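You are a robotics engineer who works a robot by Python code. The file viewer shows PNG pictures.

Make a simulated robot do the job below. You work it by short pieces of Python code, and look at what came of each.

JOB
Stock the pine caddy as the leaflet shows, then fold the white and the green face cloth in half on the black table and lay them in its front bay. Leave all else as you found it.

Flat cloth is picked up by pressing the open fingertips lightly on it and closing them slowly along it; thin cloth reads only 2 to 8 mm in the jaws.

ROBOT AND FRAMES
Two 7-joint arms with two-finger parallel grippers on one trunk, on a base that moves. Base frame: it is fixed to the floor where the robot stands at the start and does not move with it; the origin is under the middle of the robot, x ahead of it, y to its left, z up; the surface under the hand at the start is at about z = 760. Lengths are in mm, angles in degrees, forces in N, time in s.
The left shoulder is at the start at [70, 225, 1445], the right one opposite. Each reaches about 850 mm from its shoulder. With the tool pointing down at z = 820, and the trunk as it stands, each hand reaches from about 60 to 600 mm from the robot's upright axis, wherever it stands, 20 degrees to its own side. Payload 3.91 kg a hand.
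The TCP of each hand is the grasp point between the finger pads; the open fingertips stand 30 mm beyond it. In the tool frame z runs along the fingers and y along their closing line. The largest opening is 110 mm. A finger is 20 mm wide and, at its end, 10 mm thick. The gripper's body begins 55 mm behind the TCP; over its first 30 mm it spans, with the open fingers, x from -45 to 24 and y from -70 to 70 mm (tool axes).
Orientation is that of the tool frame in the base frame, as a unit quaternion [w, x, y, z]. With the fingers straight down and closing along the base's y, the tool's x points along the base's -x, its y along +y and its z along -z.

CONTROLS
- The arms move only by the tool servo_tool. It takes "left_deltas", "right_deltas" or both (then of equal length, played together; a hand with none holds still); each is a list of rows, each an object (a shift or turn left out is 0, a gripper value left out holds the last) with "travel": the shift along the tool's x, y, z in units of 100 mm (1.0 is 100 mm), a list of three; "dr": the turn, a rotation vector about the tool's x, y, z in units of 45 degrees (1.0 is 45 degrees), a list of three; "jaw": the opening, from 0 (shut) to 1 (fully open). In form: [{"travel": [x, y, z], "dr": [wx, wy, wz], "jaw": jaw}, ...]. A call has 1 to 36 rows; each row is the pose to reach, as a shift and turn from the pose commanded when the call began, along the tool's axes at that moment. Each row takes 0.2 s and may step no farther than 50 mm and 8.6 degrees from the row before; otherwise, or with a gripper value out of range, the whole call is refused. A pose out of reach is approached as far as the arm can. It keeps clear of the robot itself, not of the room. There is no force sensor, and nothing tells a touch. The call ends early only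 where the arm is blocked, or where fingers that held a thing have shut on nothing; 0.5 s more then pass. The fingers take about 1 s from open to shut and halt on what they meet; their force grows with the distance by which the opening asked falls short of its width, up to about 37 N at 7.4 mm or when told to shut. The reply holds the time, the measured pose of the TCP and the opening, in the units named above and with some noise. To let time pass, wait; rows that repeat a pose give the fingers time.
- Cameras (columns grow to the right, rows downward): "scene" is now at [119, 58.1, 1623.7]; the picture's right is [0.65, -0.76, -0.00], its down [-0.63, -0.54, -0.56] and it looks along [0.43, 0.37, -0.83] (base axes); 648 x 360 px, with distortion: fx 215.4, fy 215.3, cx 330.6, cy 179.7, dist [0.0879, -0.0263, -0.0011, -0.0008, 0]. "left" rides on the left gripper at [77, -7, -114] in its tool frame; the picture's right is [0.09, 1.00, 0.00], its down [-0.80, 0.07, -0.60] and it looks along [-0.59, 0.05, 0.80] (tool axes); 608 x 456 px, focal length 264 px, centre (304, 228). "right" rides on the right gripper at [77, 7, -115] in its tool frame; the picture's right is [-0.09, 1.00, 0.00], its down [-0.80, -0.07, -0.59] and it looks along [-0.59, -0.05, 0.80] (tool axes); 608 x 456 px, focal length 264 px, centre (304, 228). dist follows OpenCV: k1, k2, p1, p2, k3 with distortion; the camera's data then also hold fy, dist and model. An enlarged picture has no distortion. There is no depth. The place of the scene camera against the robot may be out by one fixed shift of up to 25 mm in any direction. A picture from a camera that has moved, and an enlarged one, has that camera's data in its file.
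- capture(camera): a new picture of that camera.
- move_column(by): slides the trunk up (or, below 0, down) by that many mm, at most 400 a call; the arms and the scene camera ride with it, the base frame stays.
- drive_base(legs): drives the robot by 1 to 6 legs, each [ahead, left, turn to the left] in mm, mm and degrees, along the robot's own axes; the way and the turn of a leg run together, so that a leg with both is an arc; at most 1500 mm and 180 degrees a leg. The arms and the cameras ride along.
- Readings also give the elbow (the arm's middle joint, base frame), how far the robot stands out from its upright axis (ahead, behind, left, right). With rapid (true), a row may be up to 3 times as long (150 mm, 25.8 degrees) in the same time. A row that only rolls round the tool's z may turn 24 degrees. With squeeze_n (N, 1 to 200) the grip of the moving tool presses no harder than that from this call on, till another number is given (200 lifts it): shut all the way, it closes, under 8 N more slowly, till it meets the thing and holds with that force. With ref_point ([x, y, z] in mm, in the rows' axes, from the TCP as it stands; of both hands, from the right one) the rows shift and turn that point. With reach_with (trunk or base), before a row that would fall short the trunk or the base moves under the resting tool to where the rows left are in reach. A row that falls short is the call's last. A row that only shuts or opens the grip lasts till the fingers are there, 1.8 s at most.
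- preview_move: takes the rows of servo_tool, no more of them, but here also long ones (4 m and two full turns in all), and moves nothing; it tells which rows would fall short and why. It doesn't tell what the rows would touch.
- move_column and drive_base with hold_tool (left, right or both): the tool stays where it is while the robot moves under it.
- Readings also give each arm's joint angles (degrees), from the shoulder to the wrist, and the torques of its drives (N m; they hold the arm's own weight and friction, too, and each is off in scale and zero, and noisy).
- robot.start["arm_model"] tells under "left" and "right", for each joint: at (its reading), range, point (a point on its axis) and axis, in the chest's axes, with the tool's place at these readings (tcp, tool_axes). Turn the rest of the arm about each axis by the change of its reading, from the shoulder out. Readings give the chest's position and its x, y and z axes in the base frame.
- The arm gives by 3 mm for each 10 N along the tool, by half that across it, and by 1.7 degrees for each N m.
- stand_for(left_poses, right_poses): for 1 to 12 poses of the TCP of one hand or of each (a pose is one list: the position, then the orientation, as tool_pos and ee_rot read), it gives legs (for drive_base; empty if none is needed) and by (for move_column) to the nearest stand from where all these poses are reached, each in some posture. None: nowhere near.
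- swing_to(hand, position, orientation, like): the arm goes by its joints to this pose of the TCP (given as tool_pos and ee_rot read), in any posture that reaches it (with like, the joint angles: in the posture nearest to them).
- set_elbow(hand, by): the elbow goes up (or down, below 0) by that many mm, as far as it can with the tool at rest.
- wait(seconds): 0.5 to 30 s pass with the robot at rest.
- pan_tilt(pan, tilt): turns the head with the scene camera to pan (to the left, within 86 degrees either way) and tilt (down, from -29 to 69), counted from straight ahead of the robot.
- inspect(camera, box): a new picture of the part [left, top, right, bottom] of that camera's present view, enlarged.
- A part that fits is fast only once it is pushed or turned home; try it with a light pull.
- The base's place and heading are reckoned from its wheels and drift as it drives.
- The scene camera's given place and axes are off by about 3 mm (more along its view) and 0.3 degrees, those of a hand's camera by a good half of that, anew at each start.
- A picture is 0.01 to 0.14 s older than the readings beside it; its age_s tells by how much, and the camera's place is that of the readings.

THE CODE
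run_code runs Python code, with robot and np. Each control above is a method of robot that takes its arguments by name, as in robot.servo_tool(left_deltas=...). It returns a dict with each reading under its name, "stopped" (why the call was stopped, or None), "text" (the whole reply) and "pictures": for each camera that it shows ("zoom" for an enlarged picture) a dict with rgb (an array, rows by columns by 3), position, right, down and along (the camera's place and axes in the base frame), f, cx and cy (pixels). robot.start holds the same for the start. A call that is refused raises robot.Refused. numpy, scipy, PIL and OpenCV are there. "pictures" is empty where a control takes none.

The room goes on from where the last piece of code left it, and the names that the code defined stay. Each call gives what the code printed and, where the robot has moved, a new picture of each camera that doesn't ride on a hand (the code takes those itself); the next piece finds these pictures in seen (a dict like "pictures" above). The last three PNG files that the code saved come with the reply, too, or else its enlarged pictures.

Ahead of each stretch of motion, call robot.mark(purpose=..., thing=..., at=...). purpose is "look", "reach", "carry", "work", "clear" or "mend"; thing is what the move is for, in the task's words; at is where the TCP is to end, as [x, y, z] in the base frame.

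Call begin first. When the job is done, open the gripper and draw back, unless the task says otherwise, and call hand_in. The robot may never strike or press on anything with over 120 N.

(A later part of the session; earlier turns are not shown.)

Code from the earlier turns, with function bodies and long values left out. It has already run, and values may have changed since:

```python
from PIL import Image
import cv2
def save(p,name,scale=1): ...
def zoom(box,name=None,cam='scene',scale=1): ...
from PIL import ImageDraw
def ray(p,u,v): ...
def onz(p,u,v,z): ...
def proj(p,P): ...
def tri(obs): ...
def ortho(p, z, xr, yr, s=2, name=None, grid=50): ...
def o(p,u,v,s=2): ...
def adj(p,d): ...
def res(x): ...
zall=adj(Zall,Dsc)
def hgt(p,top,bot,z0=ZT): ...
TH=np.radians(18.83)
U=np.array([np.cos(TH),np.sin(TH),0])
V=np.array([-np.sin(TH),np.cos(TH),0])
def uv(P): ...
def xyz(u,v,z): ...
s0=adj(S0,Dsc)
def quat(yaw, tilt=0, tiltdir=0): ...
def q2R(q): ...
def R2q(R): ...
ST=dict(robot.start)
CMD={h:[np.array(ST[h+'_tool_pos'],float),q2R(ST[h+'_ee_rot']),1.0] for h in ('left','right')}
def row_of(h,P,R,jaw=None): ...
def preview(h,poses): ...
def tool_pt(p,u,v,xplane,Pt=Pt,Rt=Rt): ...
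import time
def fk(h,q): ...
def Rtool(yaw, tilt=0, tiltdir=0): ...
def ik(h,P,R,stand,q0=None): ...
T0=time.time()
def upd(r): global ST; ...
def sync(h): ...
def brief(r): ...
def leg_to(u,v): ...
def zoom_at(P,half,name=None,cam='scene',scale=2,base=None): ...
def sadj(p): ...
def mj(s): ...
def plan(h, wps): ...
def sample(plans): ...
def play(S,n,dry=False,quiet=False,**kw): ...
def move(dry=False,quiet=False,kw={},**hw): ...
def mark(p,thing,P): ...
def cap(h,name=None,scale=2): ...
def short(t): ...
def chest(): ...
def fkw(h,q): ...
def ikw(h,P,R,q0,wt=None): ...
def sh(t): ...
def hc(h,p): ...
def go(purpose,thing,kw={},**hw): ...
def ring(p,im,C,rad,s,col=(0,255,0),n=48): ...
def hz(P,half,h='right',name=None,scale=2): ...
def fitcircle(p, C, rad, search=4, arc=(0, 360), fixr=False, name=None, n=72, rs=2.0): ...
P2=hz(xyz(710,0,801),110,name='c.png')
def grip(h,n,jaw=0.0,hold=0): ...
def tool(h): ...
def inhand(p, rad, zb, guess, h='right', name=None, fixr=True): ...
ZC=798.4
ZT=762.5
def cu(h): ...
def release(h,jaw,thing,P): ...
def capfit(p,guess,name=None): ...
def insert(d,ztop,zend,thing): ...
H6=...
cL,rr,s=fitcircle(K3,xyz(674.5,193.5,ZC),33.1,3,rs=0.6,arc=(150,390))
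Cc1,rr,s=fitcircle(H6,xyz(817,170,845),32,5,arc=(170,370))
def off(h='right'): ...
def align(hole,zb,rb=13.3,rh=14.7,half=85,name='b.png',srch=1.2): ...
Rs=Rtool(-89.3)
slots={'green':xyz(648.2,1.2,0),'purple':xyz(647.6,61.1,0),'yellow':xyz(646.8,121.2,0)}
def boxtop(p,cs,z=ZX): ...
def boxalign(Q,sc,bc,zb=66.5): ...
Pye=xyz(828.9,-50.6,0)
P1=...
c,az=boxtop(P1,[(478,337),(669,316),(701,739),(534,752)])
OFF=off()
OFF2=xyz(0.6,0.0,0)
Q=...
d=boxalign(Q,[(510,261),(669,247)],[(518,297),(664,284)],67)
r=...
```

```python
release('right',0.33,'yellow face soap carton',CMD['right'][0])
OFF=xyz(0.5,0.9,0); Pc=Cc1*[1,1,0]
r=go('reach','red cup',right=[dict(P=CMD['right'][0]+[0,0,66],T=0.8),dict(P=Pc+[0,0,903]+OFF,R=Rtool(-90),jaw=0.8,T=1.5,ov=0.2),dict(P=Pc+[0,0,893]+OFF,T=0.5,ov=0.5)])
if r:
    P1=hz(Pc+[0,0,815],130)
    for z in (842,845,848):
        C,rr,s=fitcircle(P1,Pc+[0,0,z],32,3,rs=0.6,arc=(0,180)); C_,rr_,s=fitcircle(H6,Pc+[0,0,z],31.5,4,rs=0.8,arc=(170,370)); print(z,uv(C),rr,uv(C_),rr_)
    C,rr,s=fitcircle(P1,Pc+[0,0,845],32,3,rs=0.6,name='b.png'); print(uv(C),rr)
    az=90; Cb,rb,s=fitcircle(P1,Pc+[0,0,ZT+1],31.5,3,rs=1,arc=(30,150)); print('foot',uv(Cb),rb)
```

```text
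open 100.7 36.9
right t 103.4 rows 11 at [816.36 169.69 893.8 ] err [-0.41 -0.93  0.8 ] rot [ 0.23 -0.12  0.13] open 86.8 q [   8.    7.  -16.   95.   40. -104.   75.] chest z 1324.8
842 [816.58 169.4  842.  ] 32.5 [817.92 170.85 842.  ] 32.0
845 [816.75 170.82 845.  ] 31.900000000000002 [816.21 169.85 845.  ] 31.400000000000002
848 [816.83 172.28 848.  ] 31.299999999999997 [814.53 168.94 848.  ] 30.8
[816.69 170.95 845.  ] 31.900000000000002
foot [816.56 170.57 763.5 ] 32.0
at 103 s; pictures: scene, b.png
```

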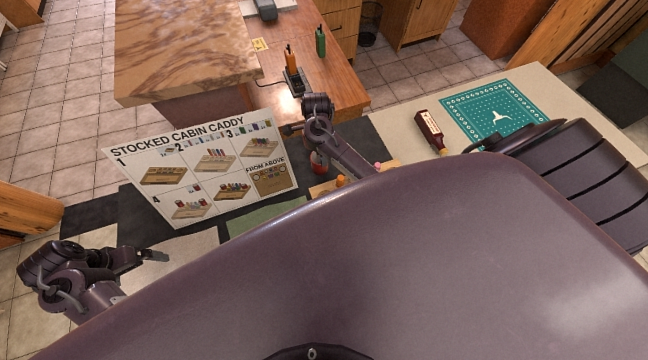

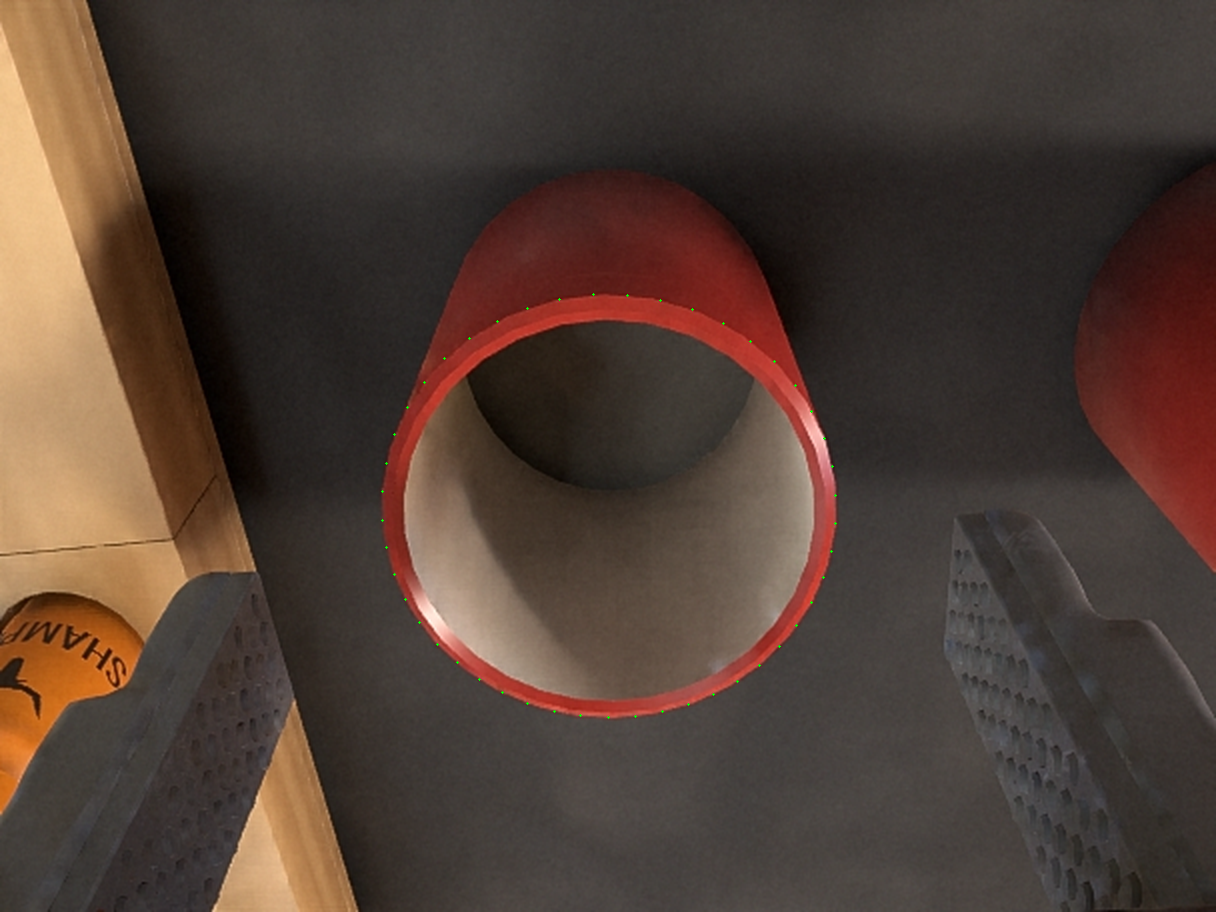

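```python
c=xyz(816.6,170.6,0); OFF=off()
r=go('reach','red cup',right=[dict(P=c+[0,0,832]+OFF,T=1.0)])
grip('right',14)
Gc=hz(np.array(ST['right_tool_pos'])+[0,0,-30],140,name='a.png')
hole=cL*[1,1,0]
def cupalign(hole,zb=69.3,name='b.png'):
    p=hz(hole+[0,0,810]+10*V,125)
    Ch,r1,s=fitcircle(p,hole+[0,0,ZC],33.2,1.5,arc=(20,160),fixr=True)
    Pt=tool('right')[0]
    Cb,r2,s=fitcircle(p,Pt+[0,0,-zb],32,2,arc=(20,160),fixr=True)
    Ct,r3,s=fitcircle(p,Pt+[0,0,82-zb],32,2,arc=(30,150),fixr=True)
    im=Image.fromarray(p['rgb'].astype(np.uint8)).resize((1216,912),Image.LANCZOS); ring(p,im,Ch,r1,2,n=96); ring(p,im,Cb,r2,2,(255,255,0),n=96); ring(p,im,Ct,r3,2,(0,255,255),n=96); im.save(name)
    d=(Ch-Cb)*[1,1,0]; print('hole',uv(Ch),'foot',uv(Cb),'rim',uv(Ct),'shift',uv(d)); return d,p
if 58<ST['right_opening']<67:
    r=go('carry','red cup',right=[dict(P=xyz(812,188,890),T=0.9),dict(P=hole+[0,0,890]+OFF,T=1.3,ov=0.3),dict(P=hole+[0,0,881]+OFF,T=0.5,ov=0.4)])
    if r: d,Q=cupalign(hole)
```

```text
right t 104.8 rows 5 at [816.56 170.89 832.7 ] err [-0.45 -0.64  0.7 ] rot [ 0.23 -0.12  0.13] open 86.8 q [  6.   0. -10.  86.  39. -92.  71.] chest z 1324.8
grip right t 107.5 63.4 [816.34 170.86 832.9 ] None
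right t 109.9 rows 10 at [675.08 194.42 881.8 ] err [-0.18 -0.74  0.8 ] rot [-0.07  0.09  0.13] open 63.4 q [ -11.   18.  -31.  117.   48. -102.   87.] chest z 1324.8
hole [674.69 194.07 798.4 ] foot [675.11 194.19 812.5 ] rim [676.96 191.87 894.5 ] shift [-0.42 -0.13 -0.  ]
at 110 s; pictures: scene, a.png, b.png
```

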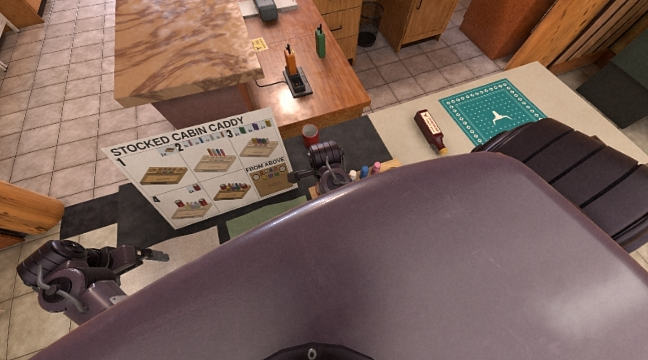

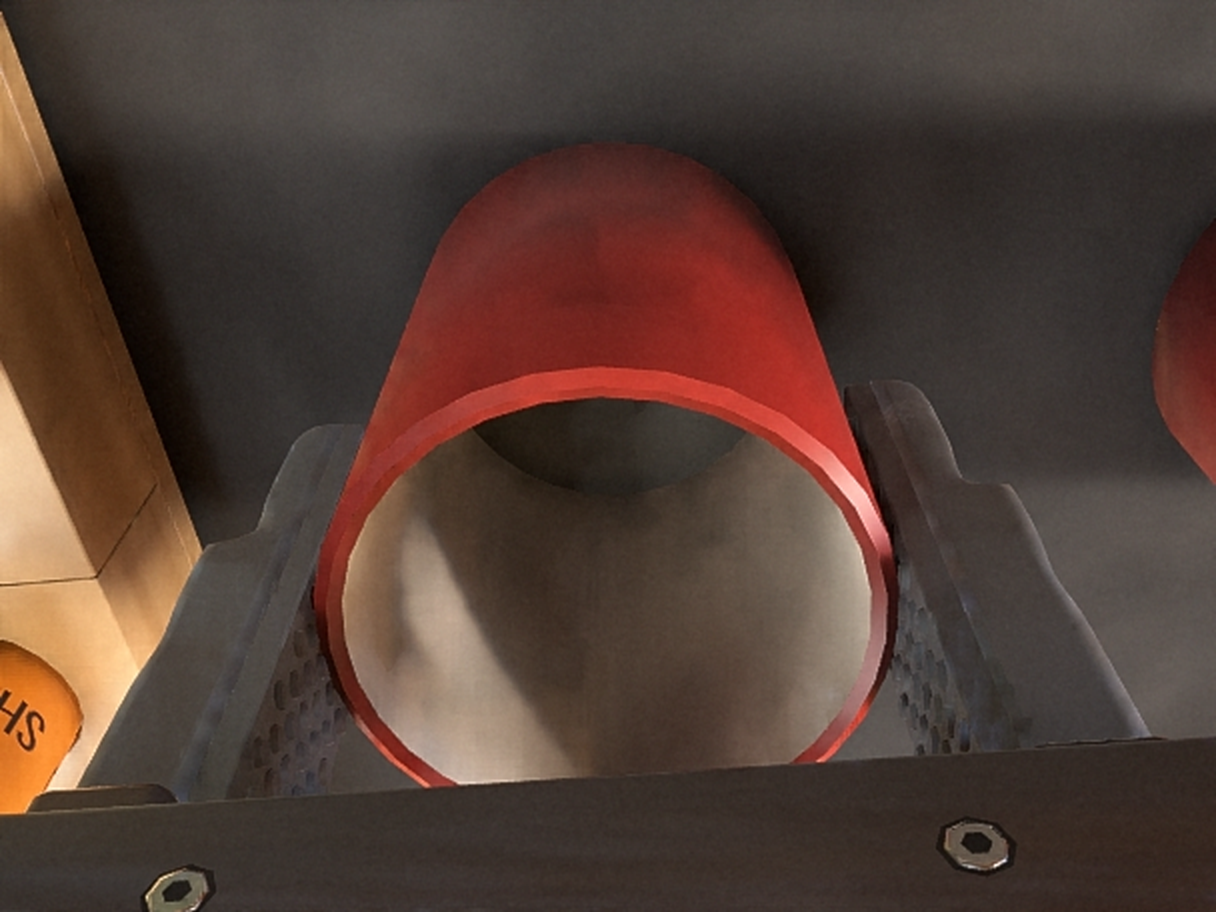

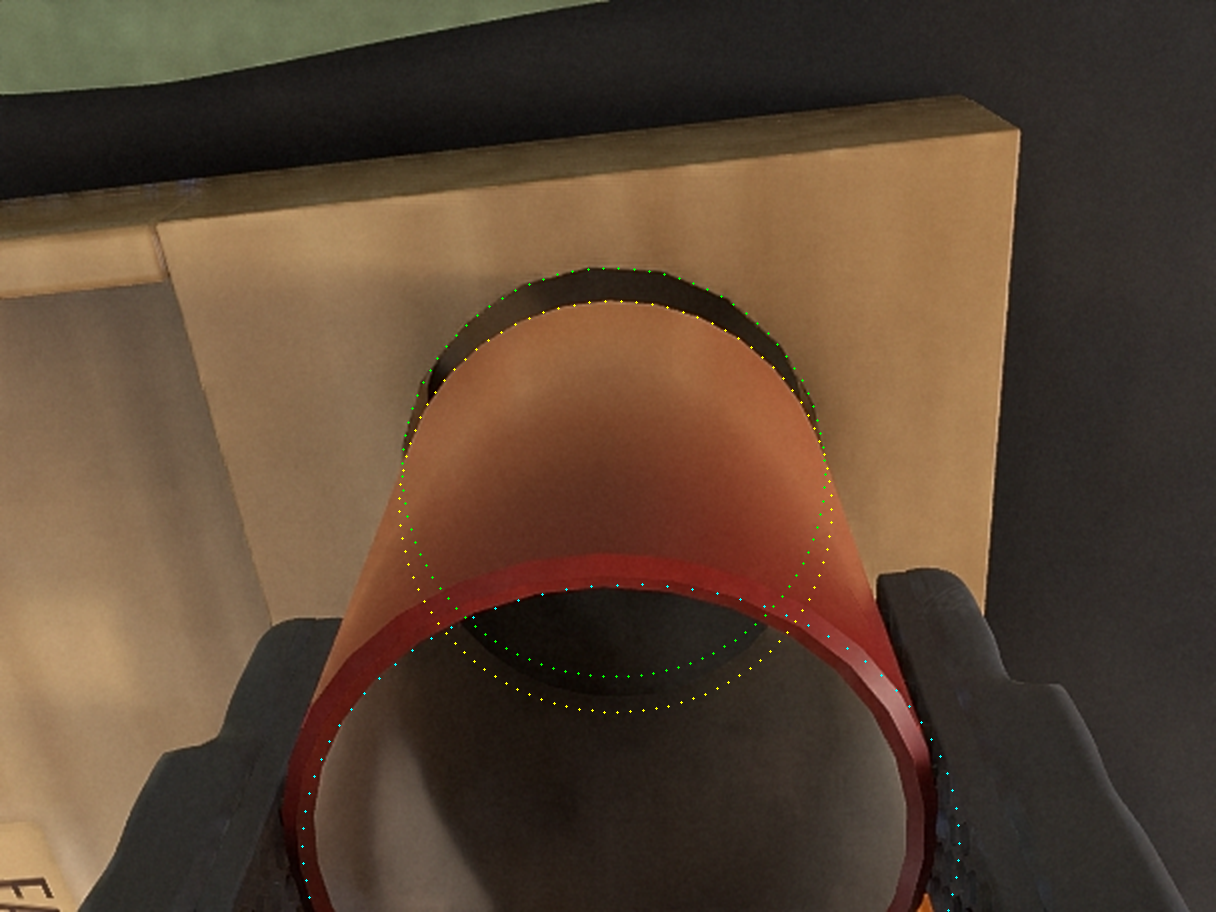

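```python
print('caddy corners',uv(onz(Q,1020/2,129/2,ZC)),uv(onz(Q,158/2,223/2,ZC)),'foot',uv(onz(Q,963/2,95/2,ZT)))
HL=hc('right',cap('right','a.png'))
r=insert(d,876,840.3,'red cup')
G3=hz(np.array(ST['right_tool_pos'])+[0,0,-30],140,name='b.png')
```

```text
caddy corners [733.68 239.83 798.4 ] [614.84 238.46 798.4 ] foot [733.6  239.68 762.5 ]
right t 111.4 rows 7 at [674.54 194.7  841.8 ] err [-0.3  -0.32  1.5 ] rot [-0.16  0.03  0.13] open 63.4 q [-14.  11. -27. 110.  48. -94.  82.] chest z 1324.9
at 111 s; pictures: scene, a.png, b.png
```

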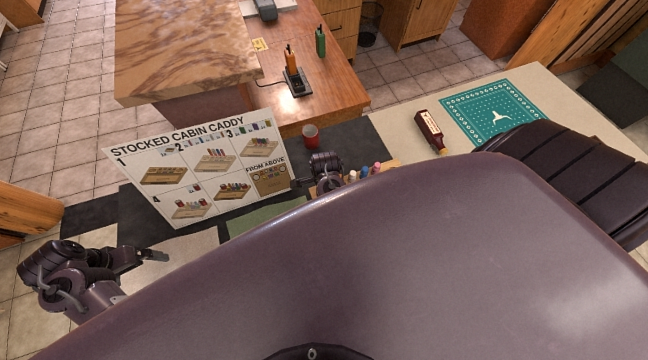

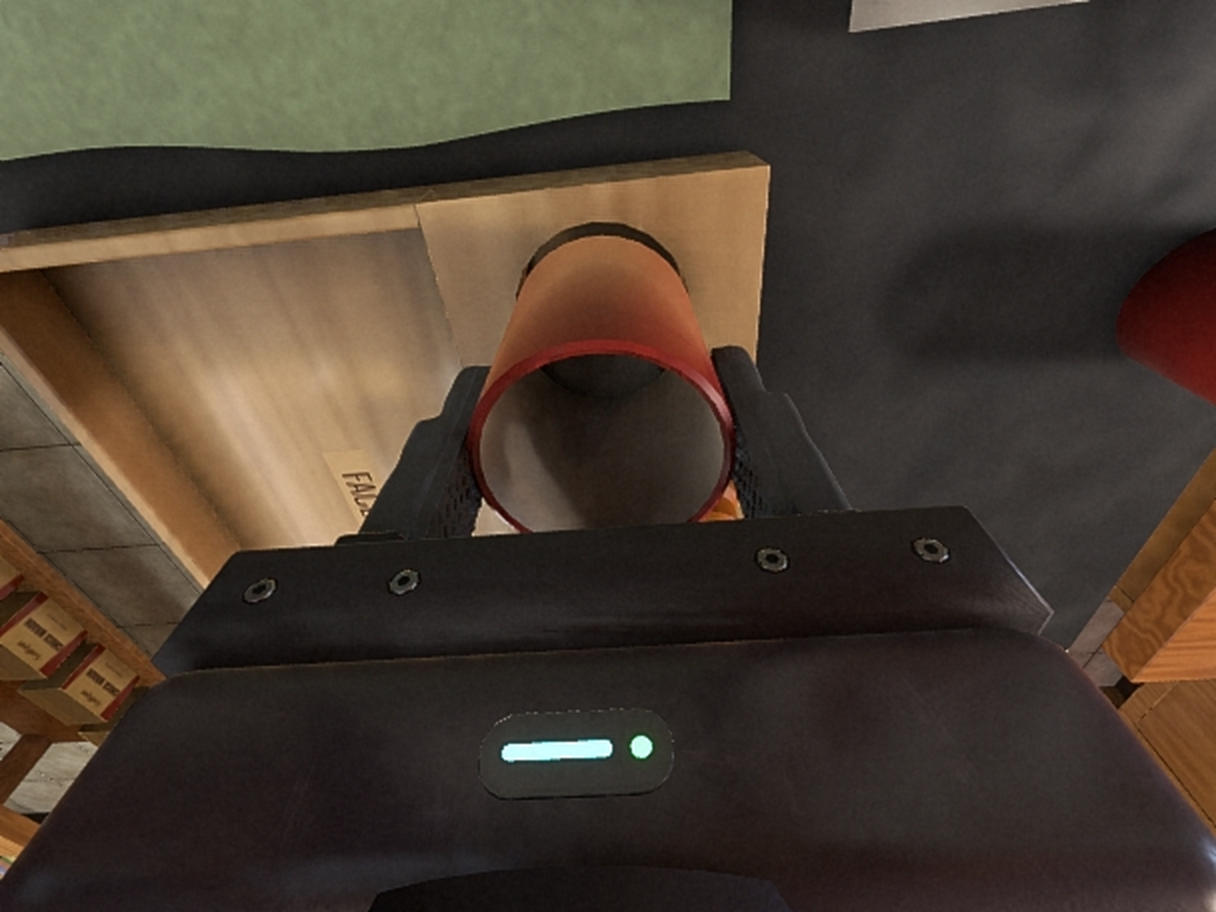

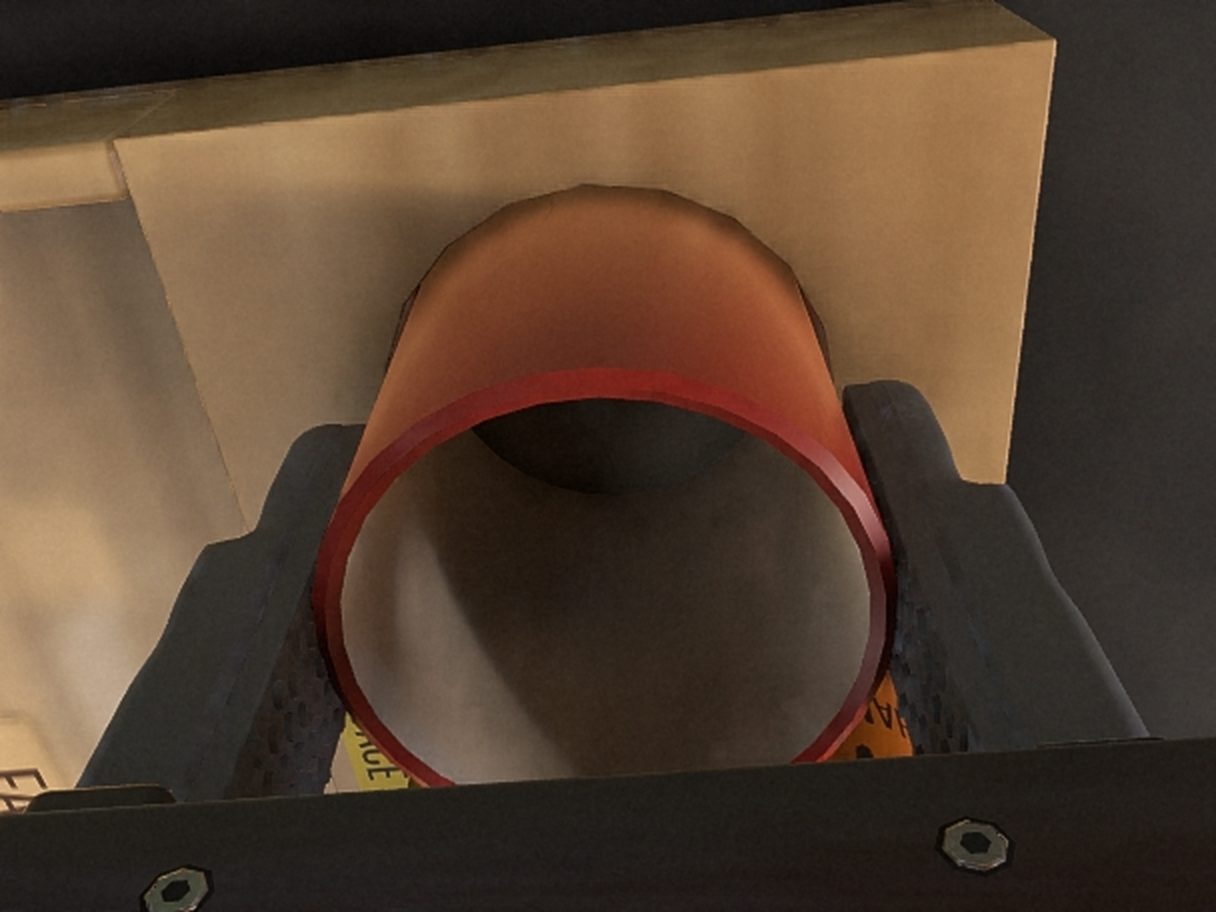

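```python
release('right',0.8,'red cup',CMD['right'][0])
OFF=xyz(0.4,0.8,0); Pc=xyz(940.5,163,0); Rc2=Rtool(-90,0)
r=go('reach','second red cup',right=[dict(P=CMD['right'][0]+[0,0,60],T=0.7),dict(P=xyz(800,150,900),T=1.1,ov=0.2),dict(P=Pc+[0,0,890]+OFF,R=Rtool(-100),T=1.3,ov=0.7)])
if r:
    P1=hz(Pc+[0,0,815],130)
    C,rr,s=fitcircle(P1,Pc+[0,0,844.5],32,3,rs=0.3,name='b.png'); print(uv(C),rr)
    Cb,rb,s=fitcircle(P1,Pc+[0,0,ZT+1],32,3,fixr=True,arc=(20,140)); print('foot',uv(Cb),rb)
    cR,rr,s=fitcircle(P2,xyz(678.2,-71,ZC),33.1,3,rs=0.3); print('right well',uv(cR),rr)
```

```text
open 112.8 88.4
right t 115.7 rows 13 at [940.28 162.51 890.2 ] err [-0.62 -1.29  0.2 ] rot [ 0.2   0.12 -0.07] open 88.4 q [ 32.  -0.  -5.  62.  39. -94.  76.] chest z 1324.8
[938.77 164.75 844.5 ] 32.0
foot [938.77 164.75 763.5 ] 32.0
right well [677.72 -71.47 798.4 ] 33.1
at 116 s; pictures: scene, b.png
```

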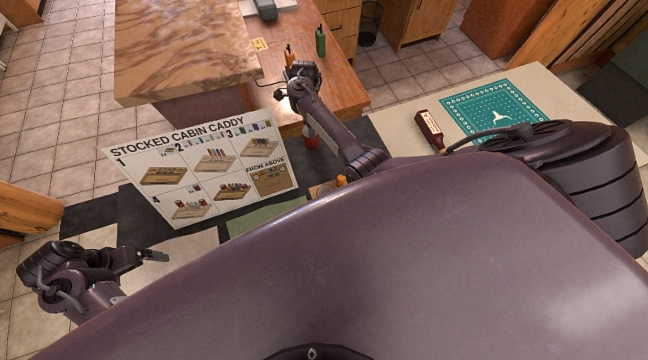

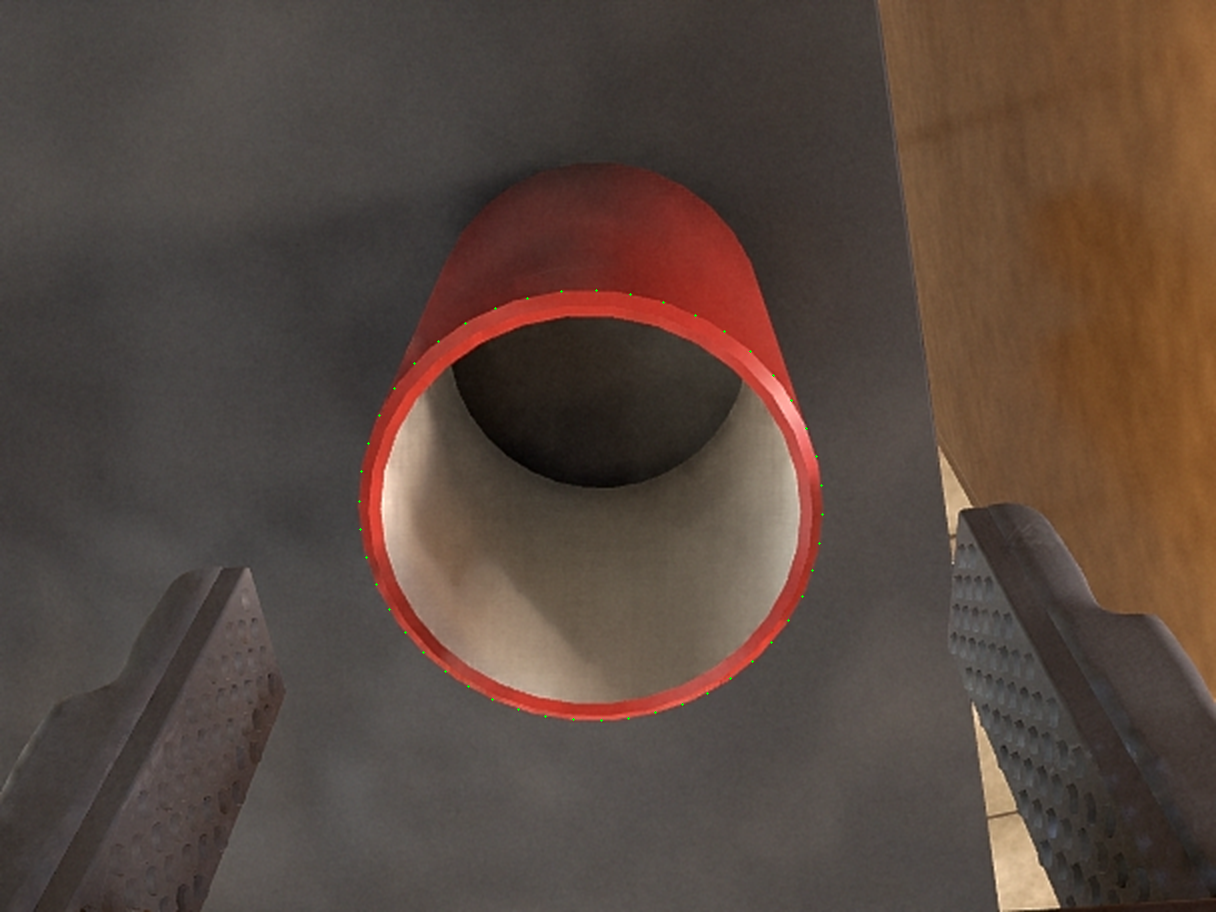

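```python
c=C*[1,1,0]; OFF=off(); hole=cR*[1,1,0]; R3=Rtool(-100)
ps=[(c+[0,0,832],R3),(c+[0,0,890],R3),(xyz(820,-76,890),R3),(hole+[0,0,885],R3),(hole+[0,0,840],R3),(hole+[0,0,905],R3)]
t=preview('right',ps); print(sh(t))
if 'short' not in t:
    r=go('reach','second red cup',right=[dict(P=c+[0,0,832]+OFF,T=1.0)])
    grip('right',14)
    if 58<ST['right_opening']<67:
        r=go('carry','second red cup',right=[dict(P=c+xyz(0,-10,890),T=0.8),dict(P=xyz(830,-76,890),T=1.7,ov=0.5),dict(P=hole+[0,0,890]+OFF,T=1.4,ov=0.75),dict(P=hole+[0,0,881]+OFF,T=0.5,ov=0.4)])
        if r: d,Q=cupalign(hole)
```

```text
every row is in reach
right t 117.2 rows 5 at [939.5  164.89 832.4 ] err [ 0.11 -1.15  0.4 ] rot [ 0.35  0.08 -0.07] open 88.4 q [ 32.  -4.   2.  52.  35. -83.  76.] chest z 1324.8
grip right t 119.9 63.7 [939.22 164.99 832.3 ] None
right t 123.2 rows 15 at [678.08 -72.22 881.5 ] err [-0.27 -2.04  0.5 ] rot [-0.12  0.2  -0.07] open 63.7 q [ -16.    1.   26.  114.   41. -102.   45.] chest z 1324.8
hole [677.69 -71.88 798.4 ] foot [677.89 -72.79 812.2 ] rim [678.39 -72.86 894.2 ] shift [-0.2   0.91 -0.  ]
at 123 s; pictures: scene, b.png
```

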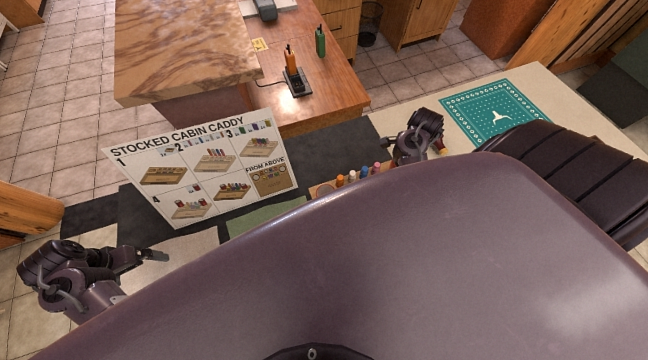

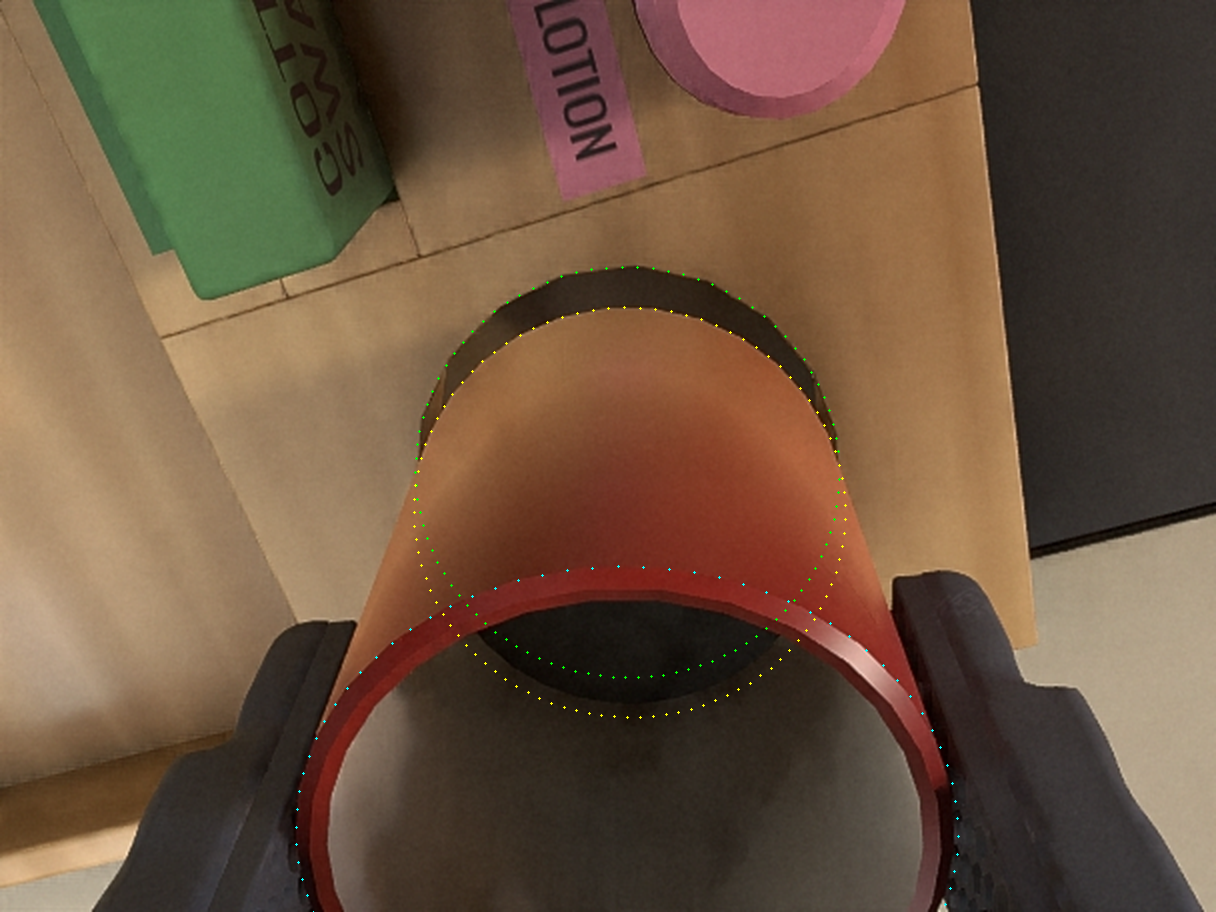

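```python
HR=hc('right',cap('right','a.png'))
r=insert(d*0.9,876,840.0,'second red cup')
G3=hz(np.array(ST['right_tool_pos'])+[0,0,-30],140,name='b.png')
print((time.time()-T0)/60)
```

```text
right t 124.9 rows 7 at [678.06 -71.05 840.9 ] err [-0.11 -1.69  0.9 ] rot [-0.06  0.1  -0.07] open 63.7 q [-14.  -4.  29. 107.  41. -94.  41.] chest z 1324.8
19.589470370610556
at 125 s; pictures: scene, a.png, b.png
```

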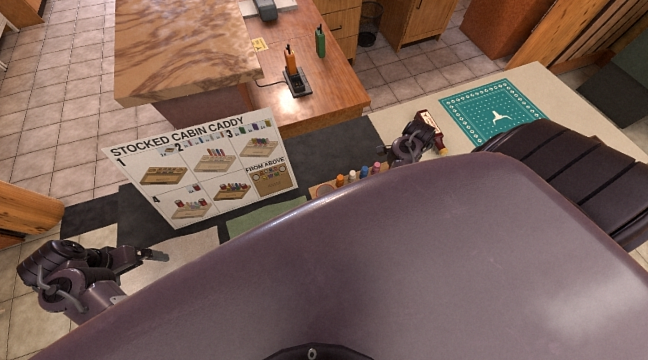

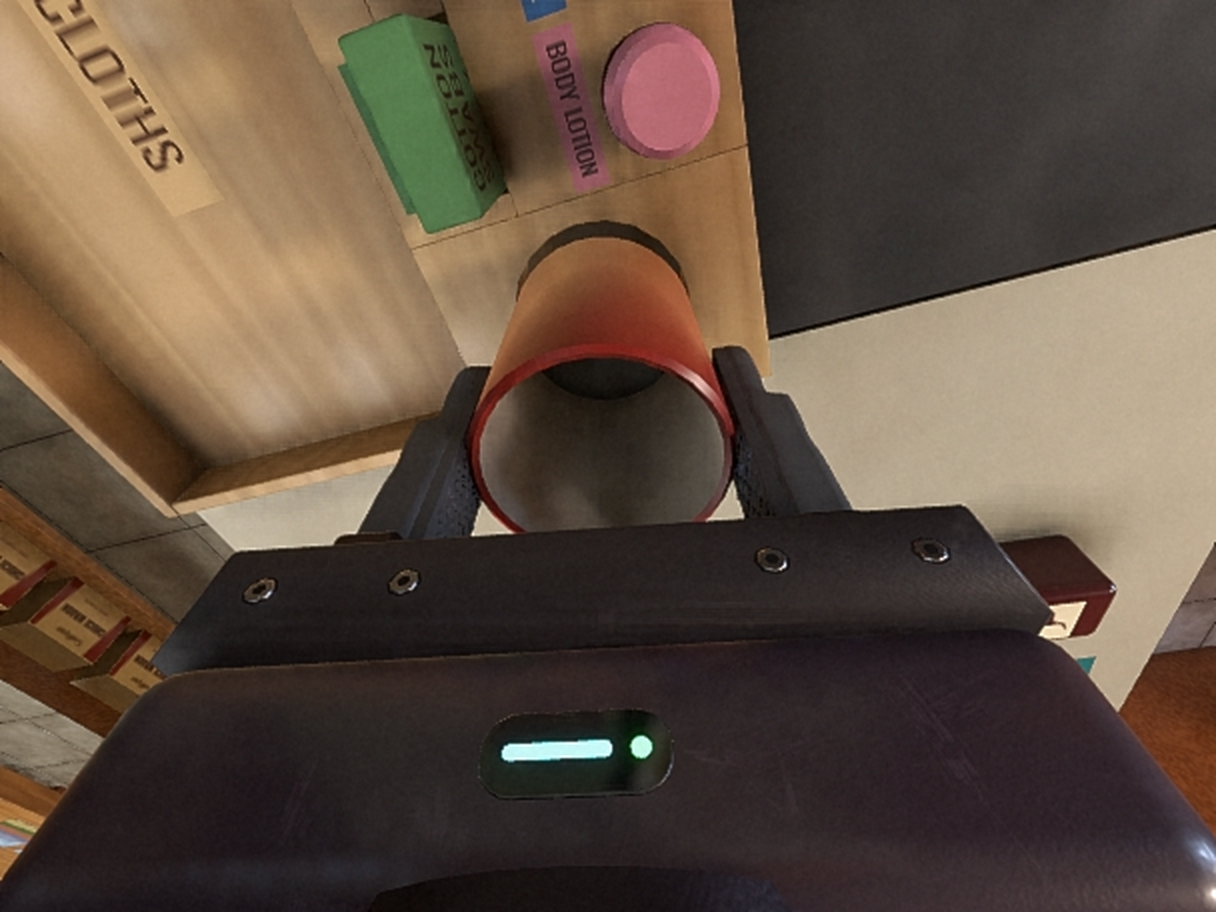

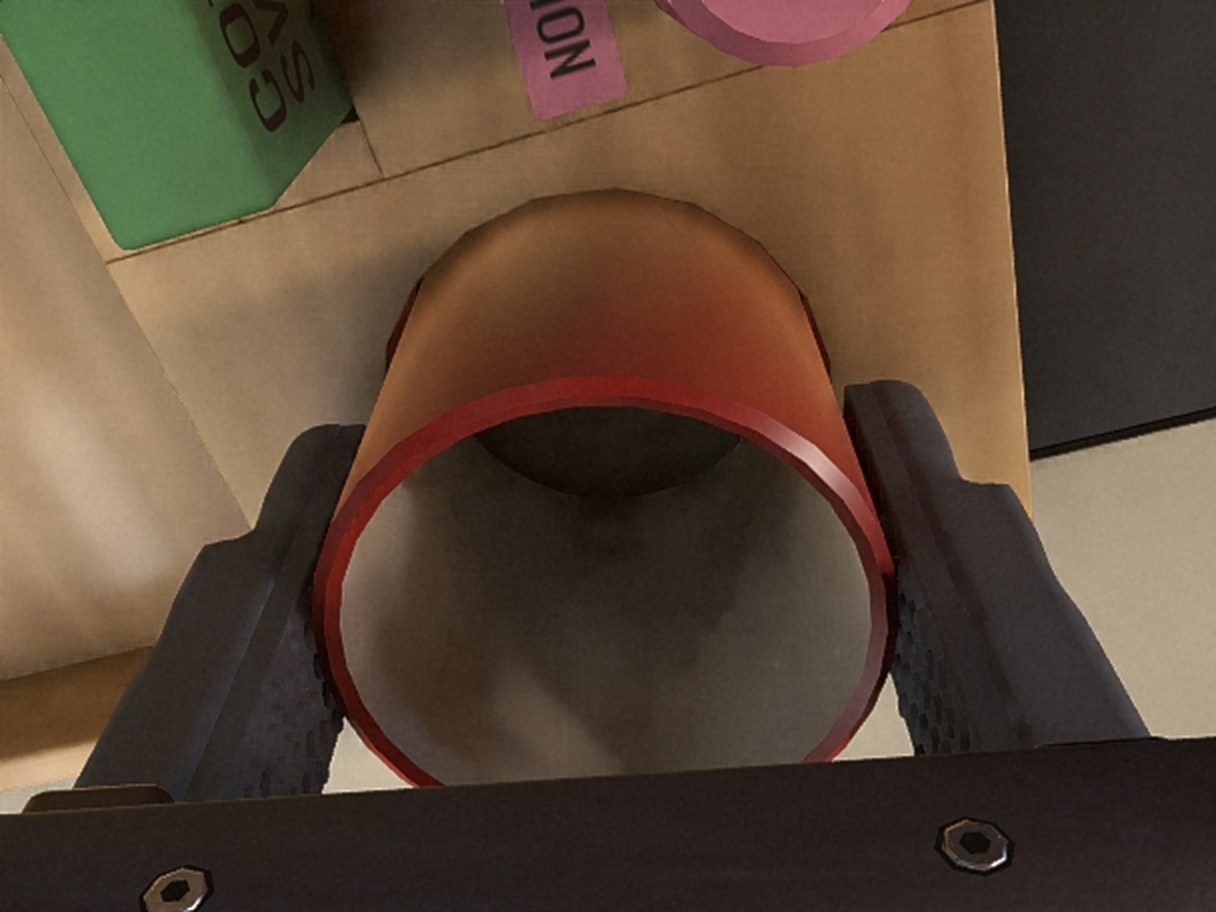

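```python
release('right',0.8,'second red cup',CMD['right'][0])
r=go('clear','second red cup',right=[dict(P=CMD['right'][0]+[0,0,62],T=0.7),dict(P=xyz(690,-60,925),T=0.6,ov=0.3)])
HC=hc('right',cap('right','a.png'))
for nm,px,z in [('stool foot',(137,160),0),('stool foot2',(105,160),0),('shelf',(60,190),0),('shelf2',(0,283),0),('shelf3',(90,168),0),('post',(215,122),0)]: print(nm,uv(onz(s0,*px,z)))
ortho(zall,766,(150,800),(300,1100),1.3,'b.png',100)
print('bay corners',uv(onz(HR,172/2,505/2,797)),uv(onz(HR,208/2,468/2,770)),uv(onz(HL,45/2,270/2,770)),uv(onz(HL,418/2,228/2,797)))
print('green fr',uv(onz(HL,730/2,100/2,766)),'leaflet',uv(onz(HL,850/2,32/2,763)))
```

```text
open 125.6 87.9
right t 127.0 rows 5 at [689.89 -61.46 925.5 ] err [-0.11 -1.46  0.5 ] rot [-0.12  0.2  -0.07] open 87.9 q [ -17.    7.   22.  119.   40. -110.   52.] chest z 1324.8
stool foot [ 700.18 2174.05    0.  ]
stool foot2 [ 596.75 2428.51    0.  ]
shelf [ 231.28 2472.98    0.  ]
shelf2 [-415.36 2142.94    0.  ]
shelf3 [ 482.93 2463.63    0.  ]
post [1399.96 1869.28    0.  ]
bay corners [ 443.49 -112.33  797.  ] [ 446.55 -110.69  770.  ] [442.64 222.13 770.  ] [612.8  230.44 797.  ]
green fr [725.82 256.67 766.  ] leaflet [766.11 272.33 763.  ]
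at 127 s; pictures: scene, a.png, b.png
```

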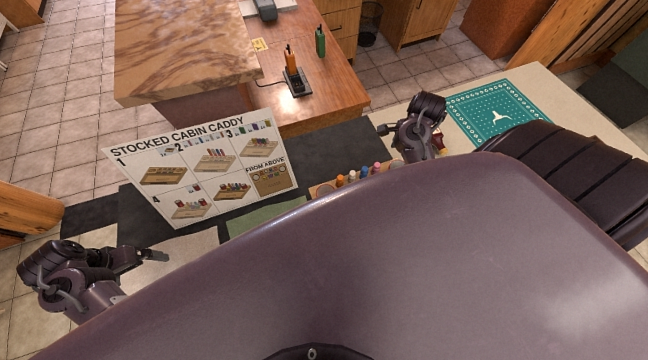

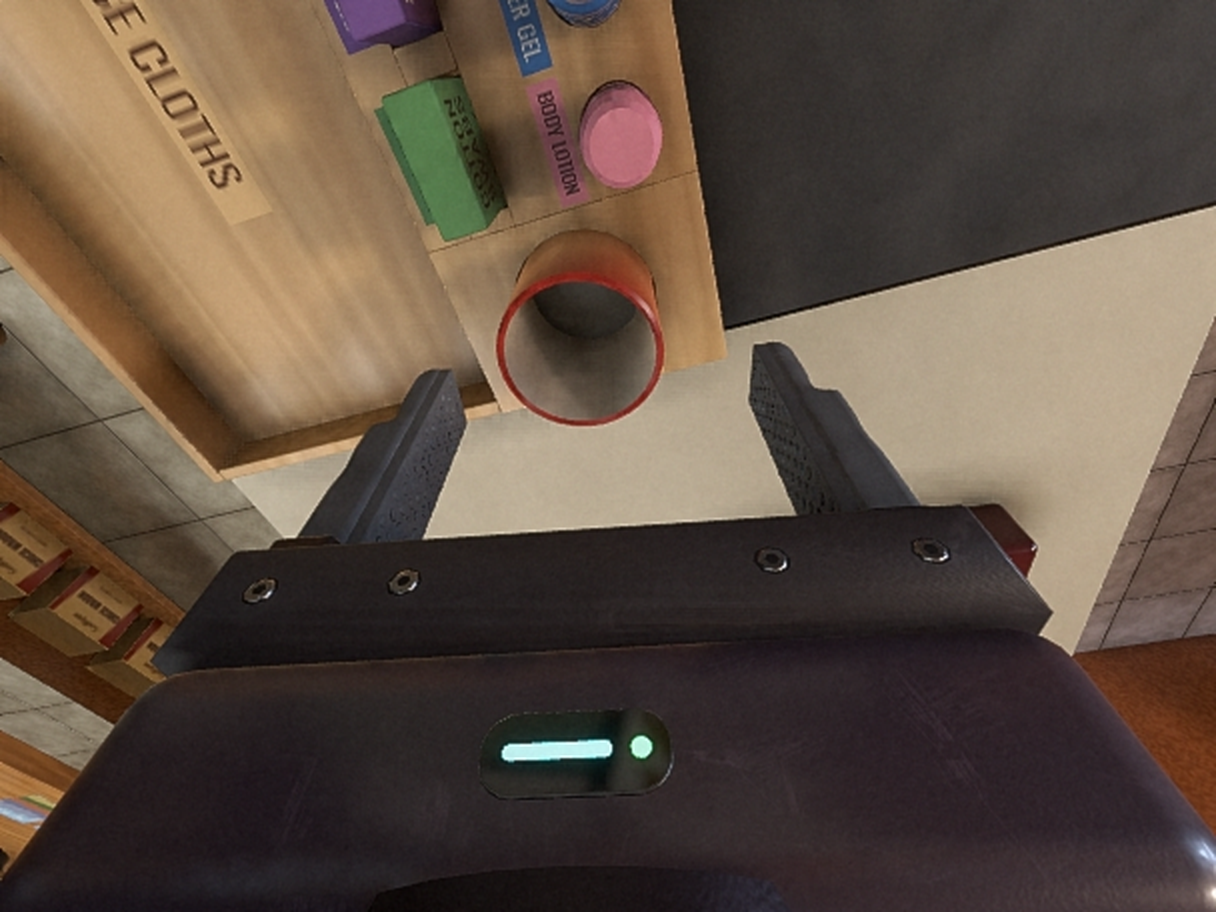

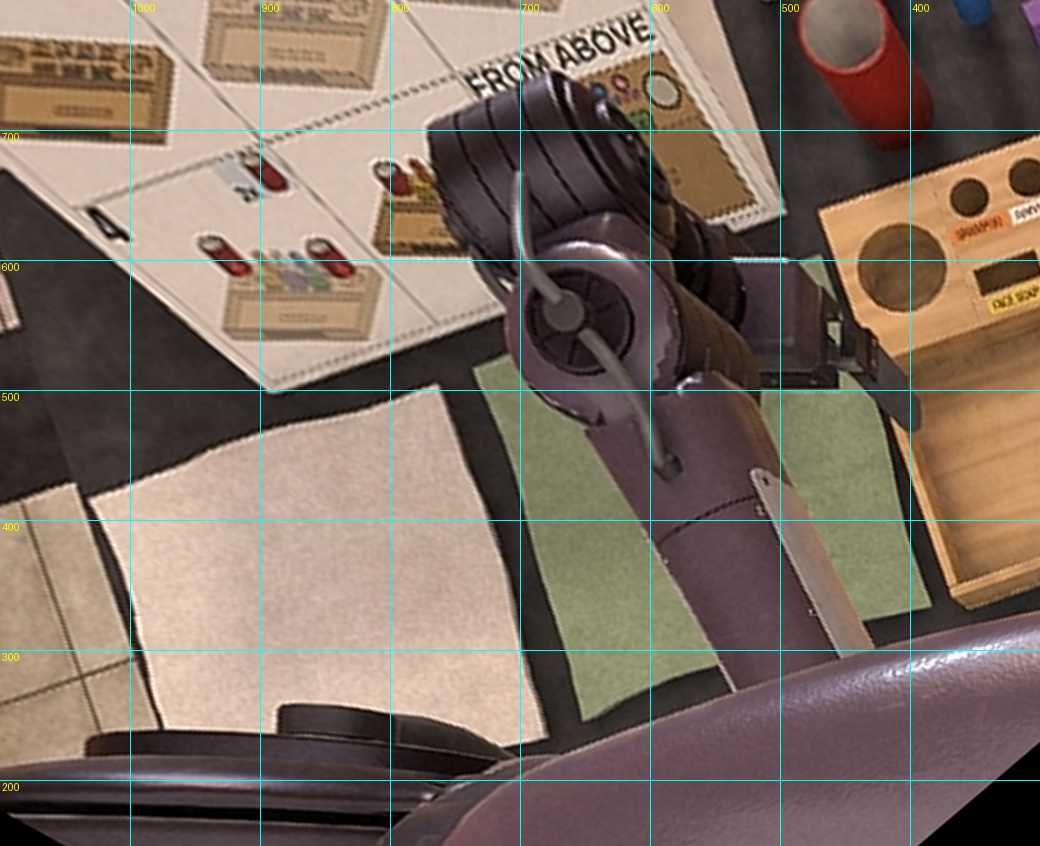

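```python
def arc_to(u,v,hd):
    x,y,h0_=ST['robot x, y, heading']; d=xyz(u,v,0)[:2]-[x,y]; dt=hd+np.degrees(TH)-h0_; a=np.radians(h0_+dt/2); c,s=np.cos(a),np.sin(a)
    k=np.sinc(np.radians(dt)/2/np.pi)
    return [float((c*d[0]+s*d[1])/k),float((-s*d[0]+c*d[1])/k),float(dt)]
def drive(u,v,hd,**kw):
    x0=np.array(ST['robot x, y, heading']); before={h:tool(h) for h in CMD}
    r=robot.drive_base(legs=[arc_to(u,v,hd)],**kw); upd(r)
    for h in CMD:   # carry the commanded pose along with the measured one
        P0,R0=before[h]; P1,R1=tool(h); dR=R1@R0.T
        CMD[h][0]=P1+dR@(CMD[h][0]-P0); CMD[h][1]=dR@CMD[h][1]
    b=r['robot x, y, heading']; print('drive t',r['time_s'],r['stopped'],uv(b[:2]+[0]),b[2]-np.degrees(TH)); return r
mark('reach','white face cloth',xyz(583,596,860))
r=drive(112,712,0.7); brief(r)
r=robot.pan_tilt(pan=0,tilt=52); upd(r)
S2=cap('scene'); print(S2['position'],uv(S2['position']))
Zw=zoom_at(xyz(600,650,765),130,'a.png')
```

```text
drive t 130.2 None [110.69 711.87   0.  ] 0.07000000000000028
t 130.2 stopped None base [-125.0, 709.5, 18.9] chest [-122.4, 709.5, 1324.8]
  left [ 511.35 1100.77  853.  ] open 110.0 q [-1.7, -1.4, 27.4, 98.4, -3.7, -96.3, -23.8]
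  right [419.24 298.99 925.6 ] open 87.9 q [-17.0, 7.2, 22.3, 118.7, 40.3, -109.9, 51.9]
[  11.3  755.  1509.2] [ 254.38  710.95 1509.2 ]
at 132 s; pictures: scene, a.png
```

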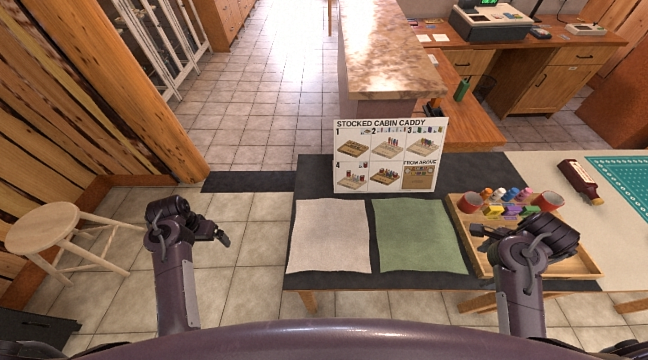

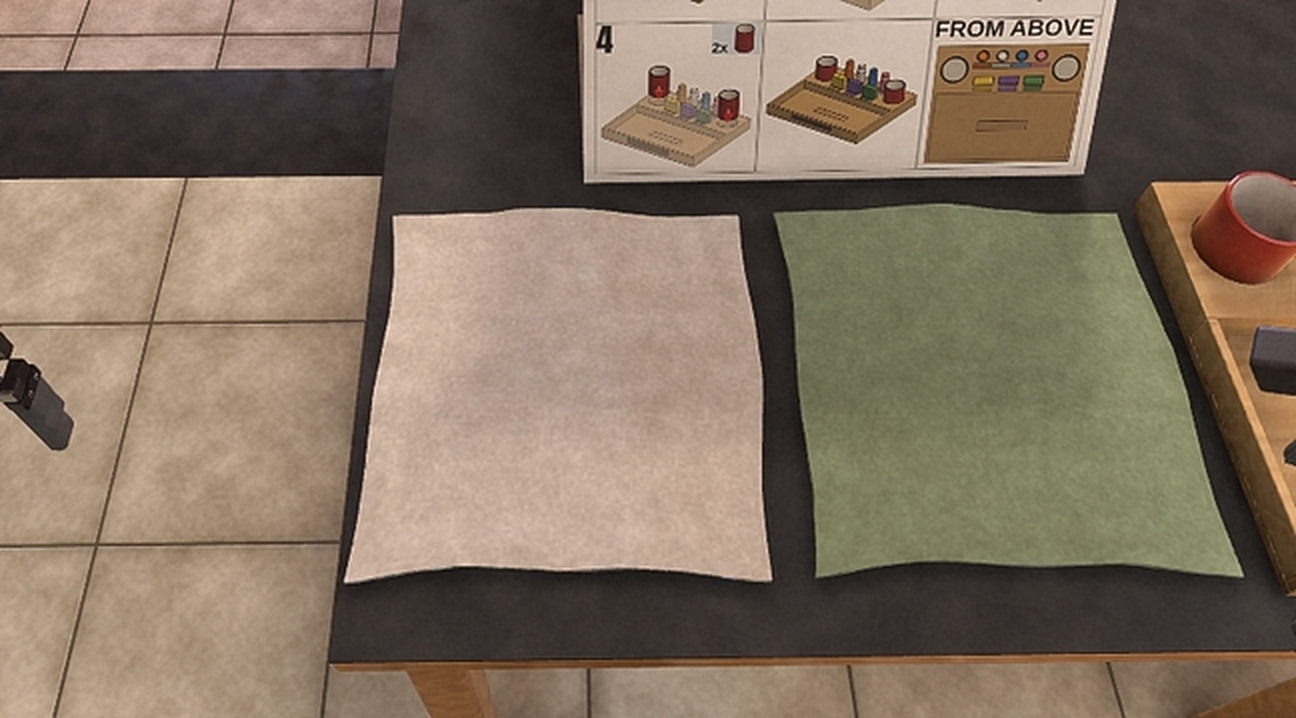

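```python
def orthoT(p,z,ur,vr,s=2,name=None,grid=50):
    us=np.arange(ur[1],ur[0],-1/s); vs=np.arange(vr[1],vr[0],-1/s)
    A,B=np.meshgrid(us,vs,indexing='ij'); P=A[...,None]*U+B[...,None]*V+[0,0,z]
    q=proj(p,P).astype(np.float32)-0.5
    im=Image.fromarray(cv2.remap(p['rgb'].astype(np.uint8),q[...,0],q[...,1],cv2.INTER_CUBIC)); d=ImageDraw.Draw(im)
    if grid:
        for x in np.arange(np.ceil(ur[0]/grid)*grid,ur[1],grid):
            r_=(ur[1]-x)*s; d.line([0,r_,im.width,r_],fill=(0,200,200)); d.text((2,r_+1),str(int(x)),fill=(255,255,0))
        for y in np.arange(np.ceil(vr[0]/grid)*grid,vr[1],grid):
            c_=(vr[1]-y)*s; d.line([c_,0,c_,im.height],fill=(0,200,200)); d.text((c_+2,2),str(int(y)),fill=(255,255,0))
    if name: im.save(name)
    return im
zw=sadj(Zw)
for n,a in [('w fl',(392,215)),('w fr',(738,215)),('w nr',(772,581)),('w nl',(344,582)),('g fl',(774,213)),('g fr',(1117,213)),('g nr',(1244,577)),('g nl',(816,577)),('leaflet r',(1084,174)),('table nl',(329,662))]: print(n,uv(onz(zw,a[0]/2,a[1]/2,766 if n[0] in 'wg' else 763)))
print('caddy far left top',uv(onz(zw,1152/2,183/2,ZC)))
orthoT(zw,766,(380,780),(230,890),2,'a.png')
RR=Rtool(-90); RL=Rtool(90)
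def pv2(psl,psr): return robot.preview_move(left_deltas=[row_of('left',*a) for a in psl],right_deltas=[row_of('right',*a) for a in psr])['text']
def seq(v,yaw): 
    return [(xyz(583,v,860),Rtool(yaw)),(xyz(583,v,792),Rtool(yaw)),(xyz(600,v,950),Rtool(yaw)),(xyz(650,v,925),Rtool(yaw)),(xyz(560,v,840),Rtool(yaw,15,0)),(xyz(500,v,796),Rtool(yaw,30,0)),(xyz(490,v,850),Rtool(yaw,15,0)),(xyz(600,v,970),Rtool(yaw))]
print(pv2(seq(828,90),seq(596,-90))[:700])
```

```text
w fl [724.23 841.27 766.  ]
w fr [722.38 559.45 766.  ]
w nr [439.03 566.06 766.  ]
w nl [440.23 846.5  766.  ]
g fl [724.11 529.9  766.  ]
g fr [722.27 250.2  766.  ]
g nr [439.51 255.8  766.  ]
g nl [441.34 536.86 766.  ]
leaflet r [763.06 263.94 763.  ]
table nl [393.1  850.82 763.  ]
caddy far left top [729.64 232.84 798.4 ]
left hand would fall short: row 1, 2, 3, 4, 5, 6 (row 1: the arm would meet the robot's body; short by 238.0 mm and 76.0 degrees; another posture of the arm reaches the last pose; with reach_with the robot looks for a place from which the rows are in reach)
at 132 s; pictures: scene, a.png
```

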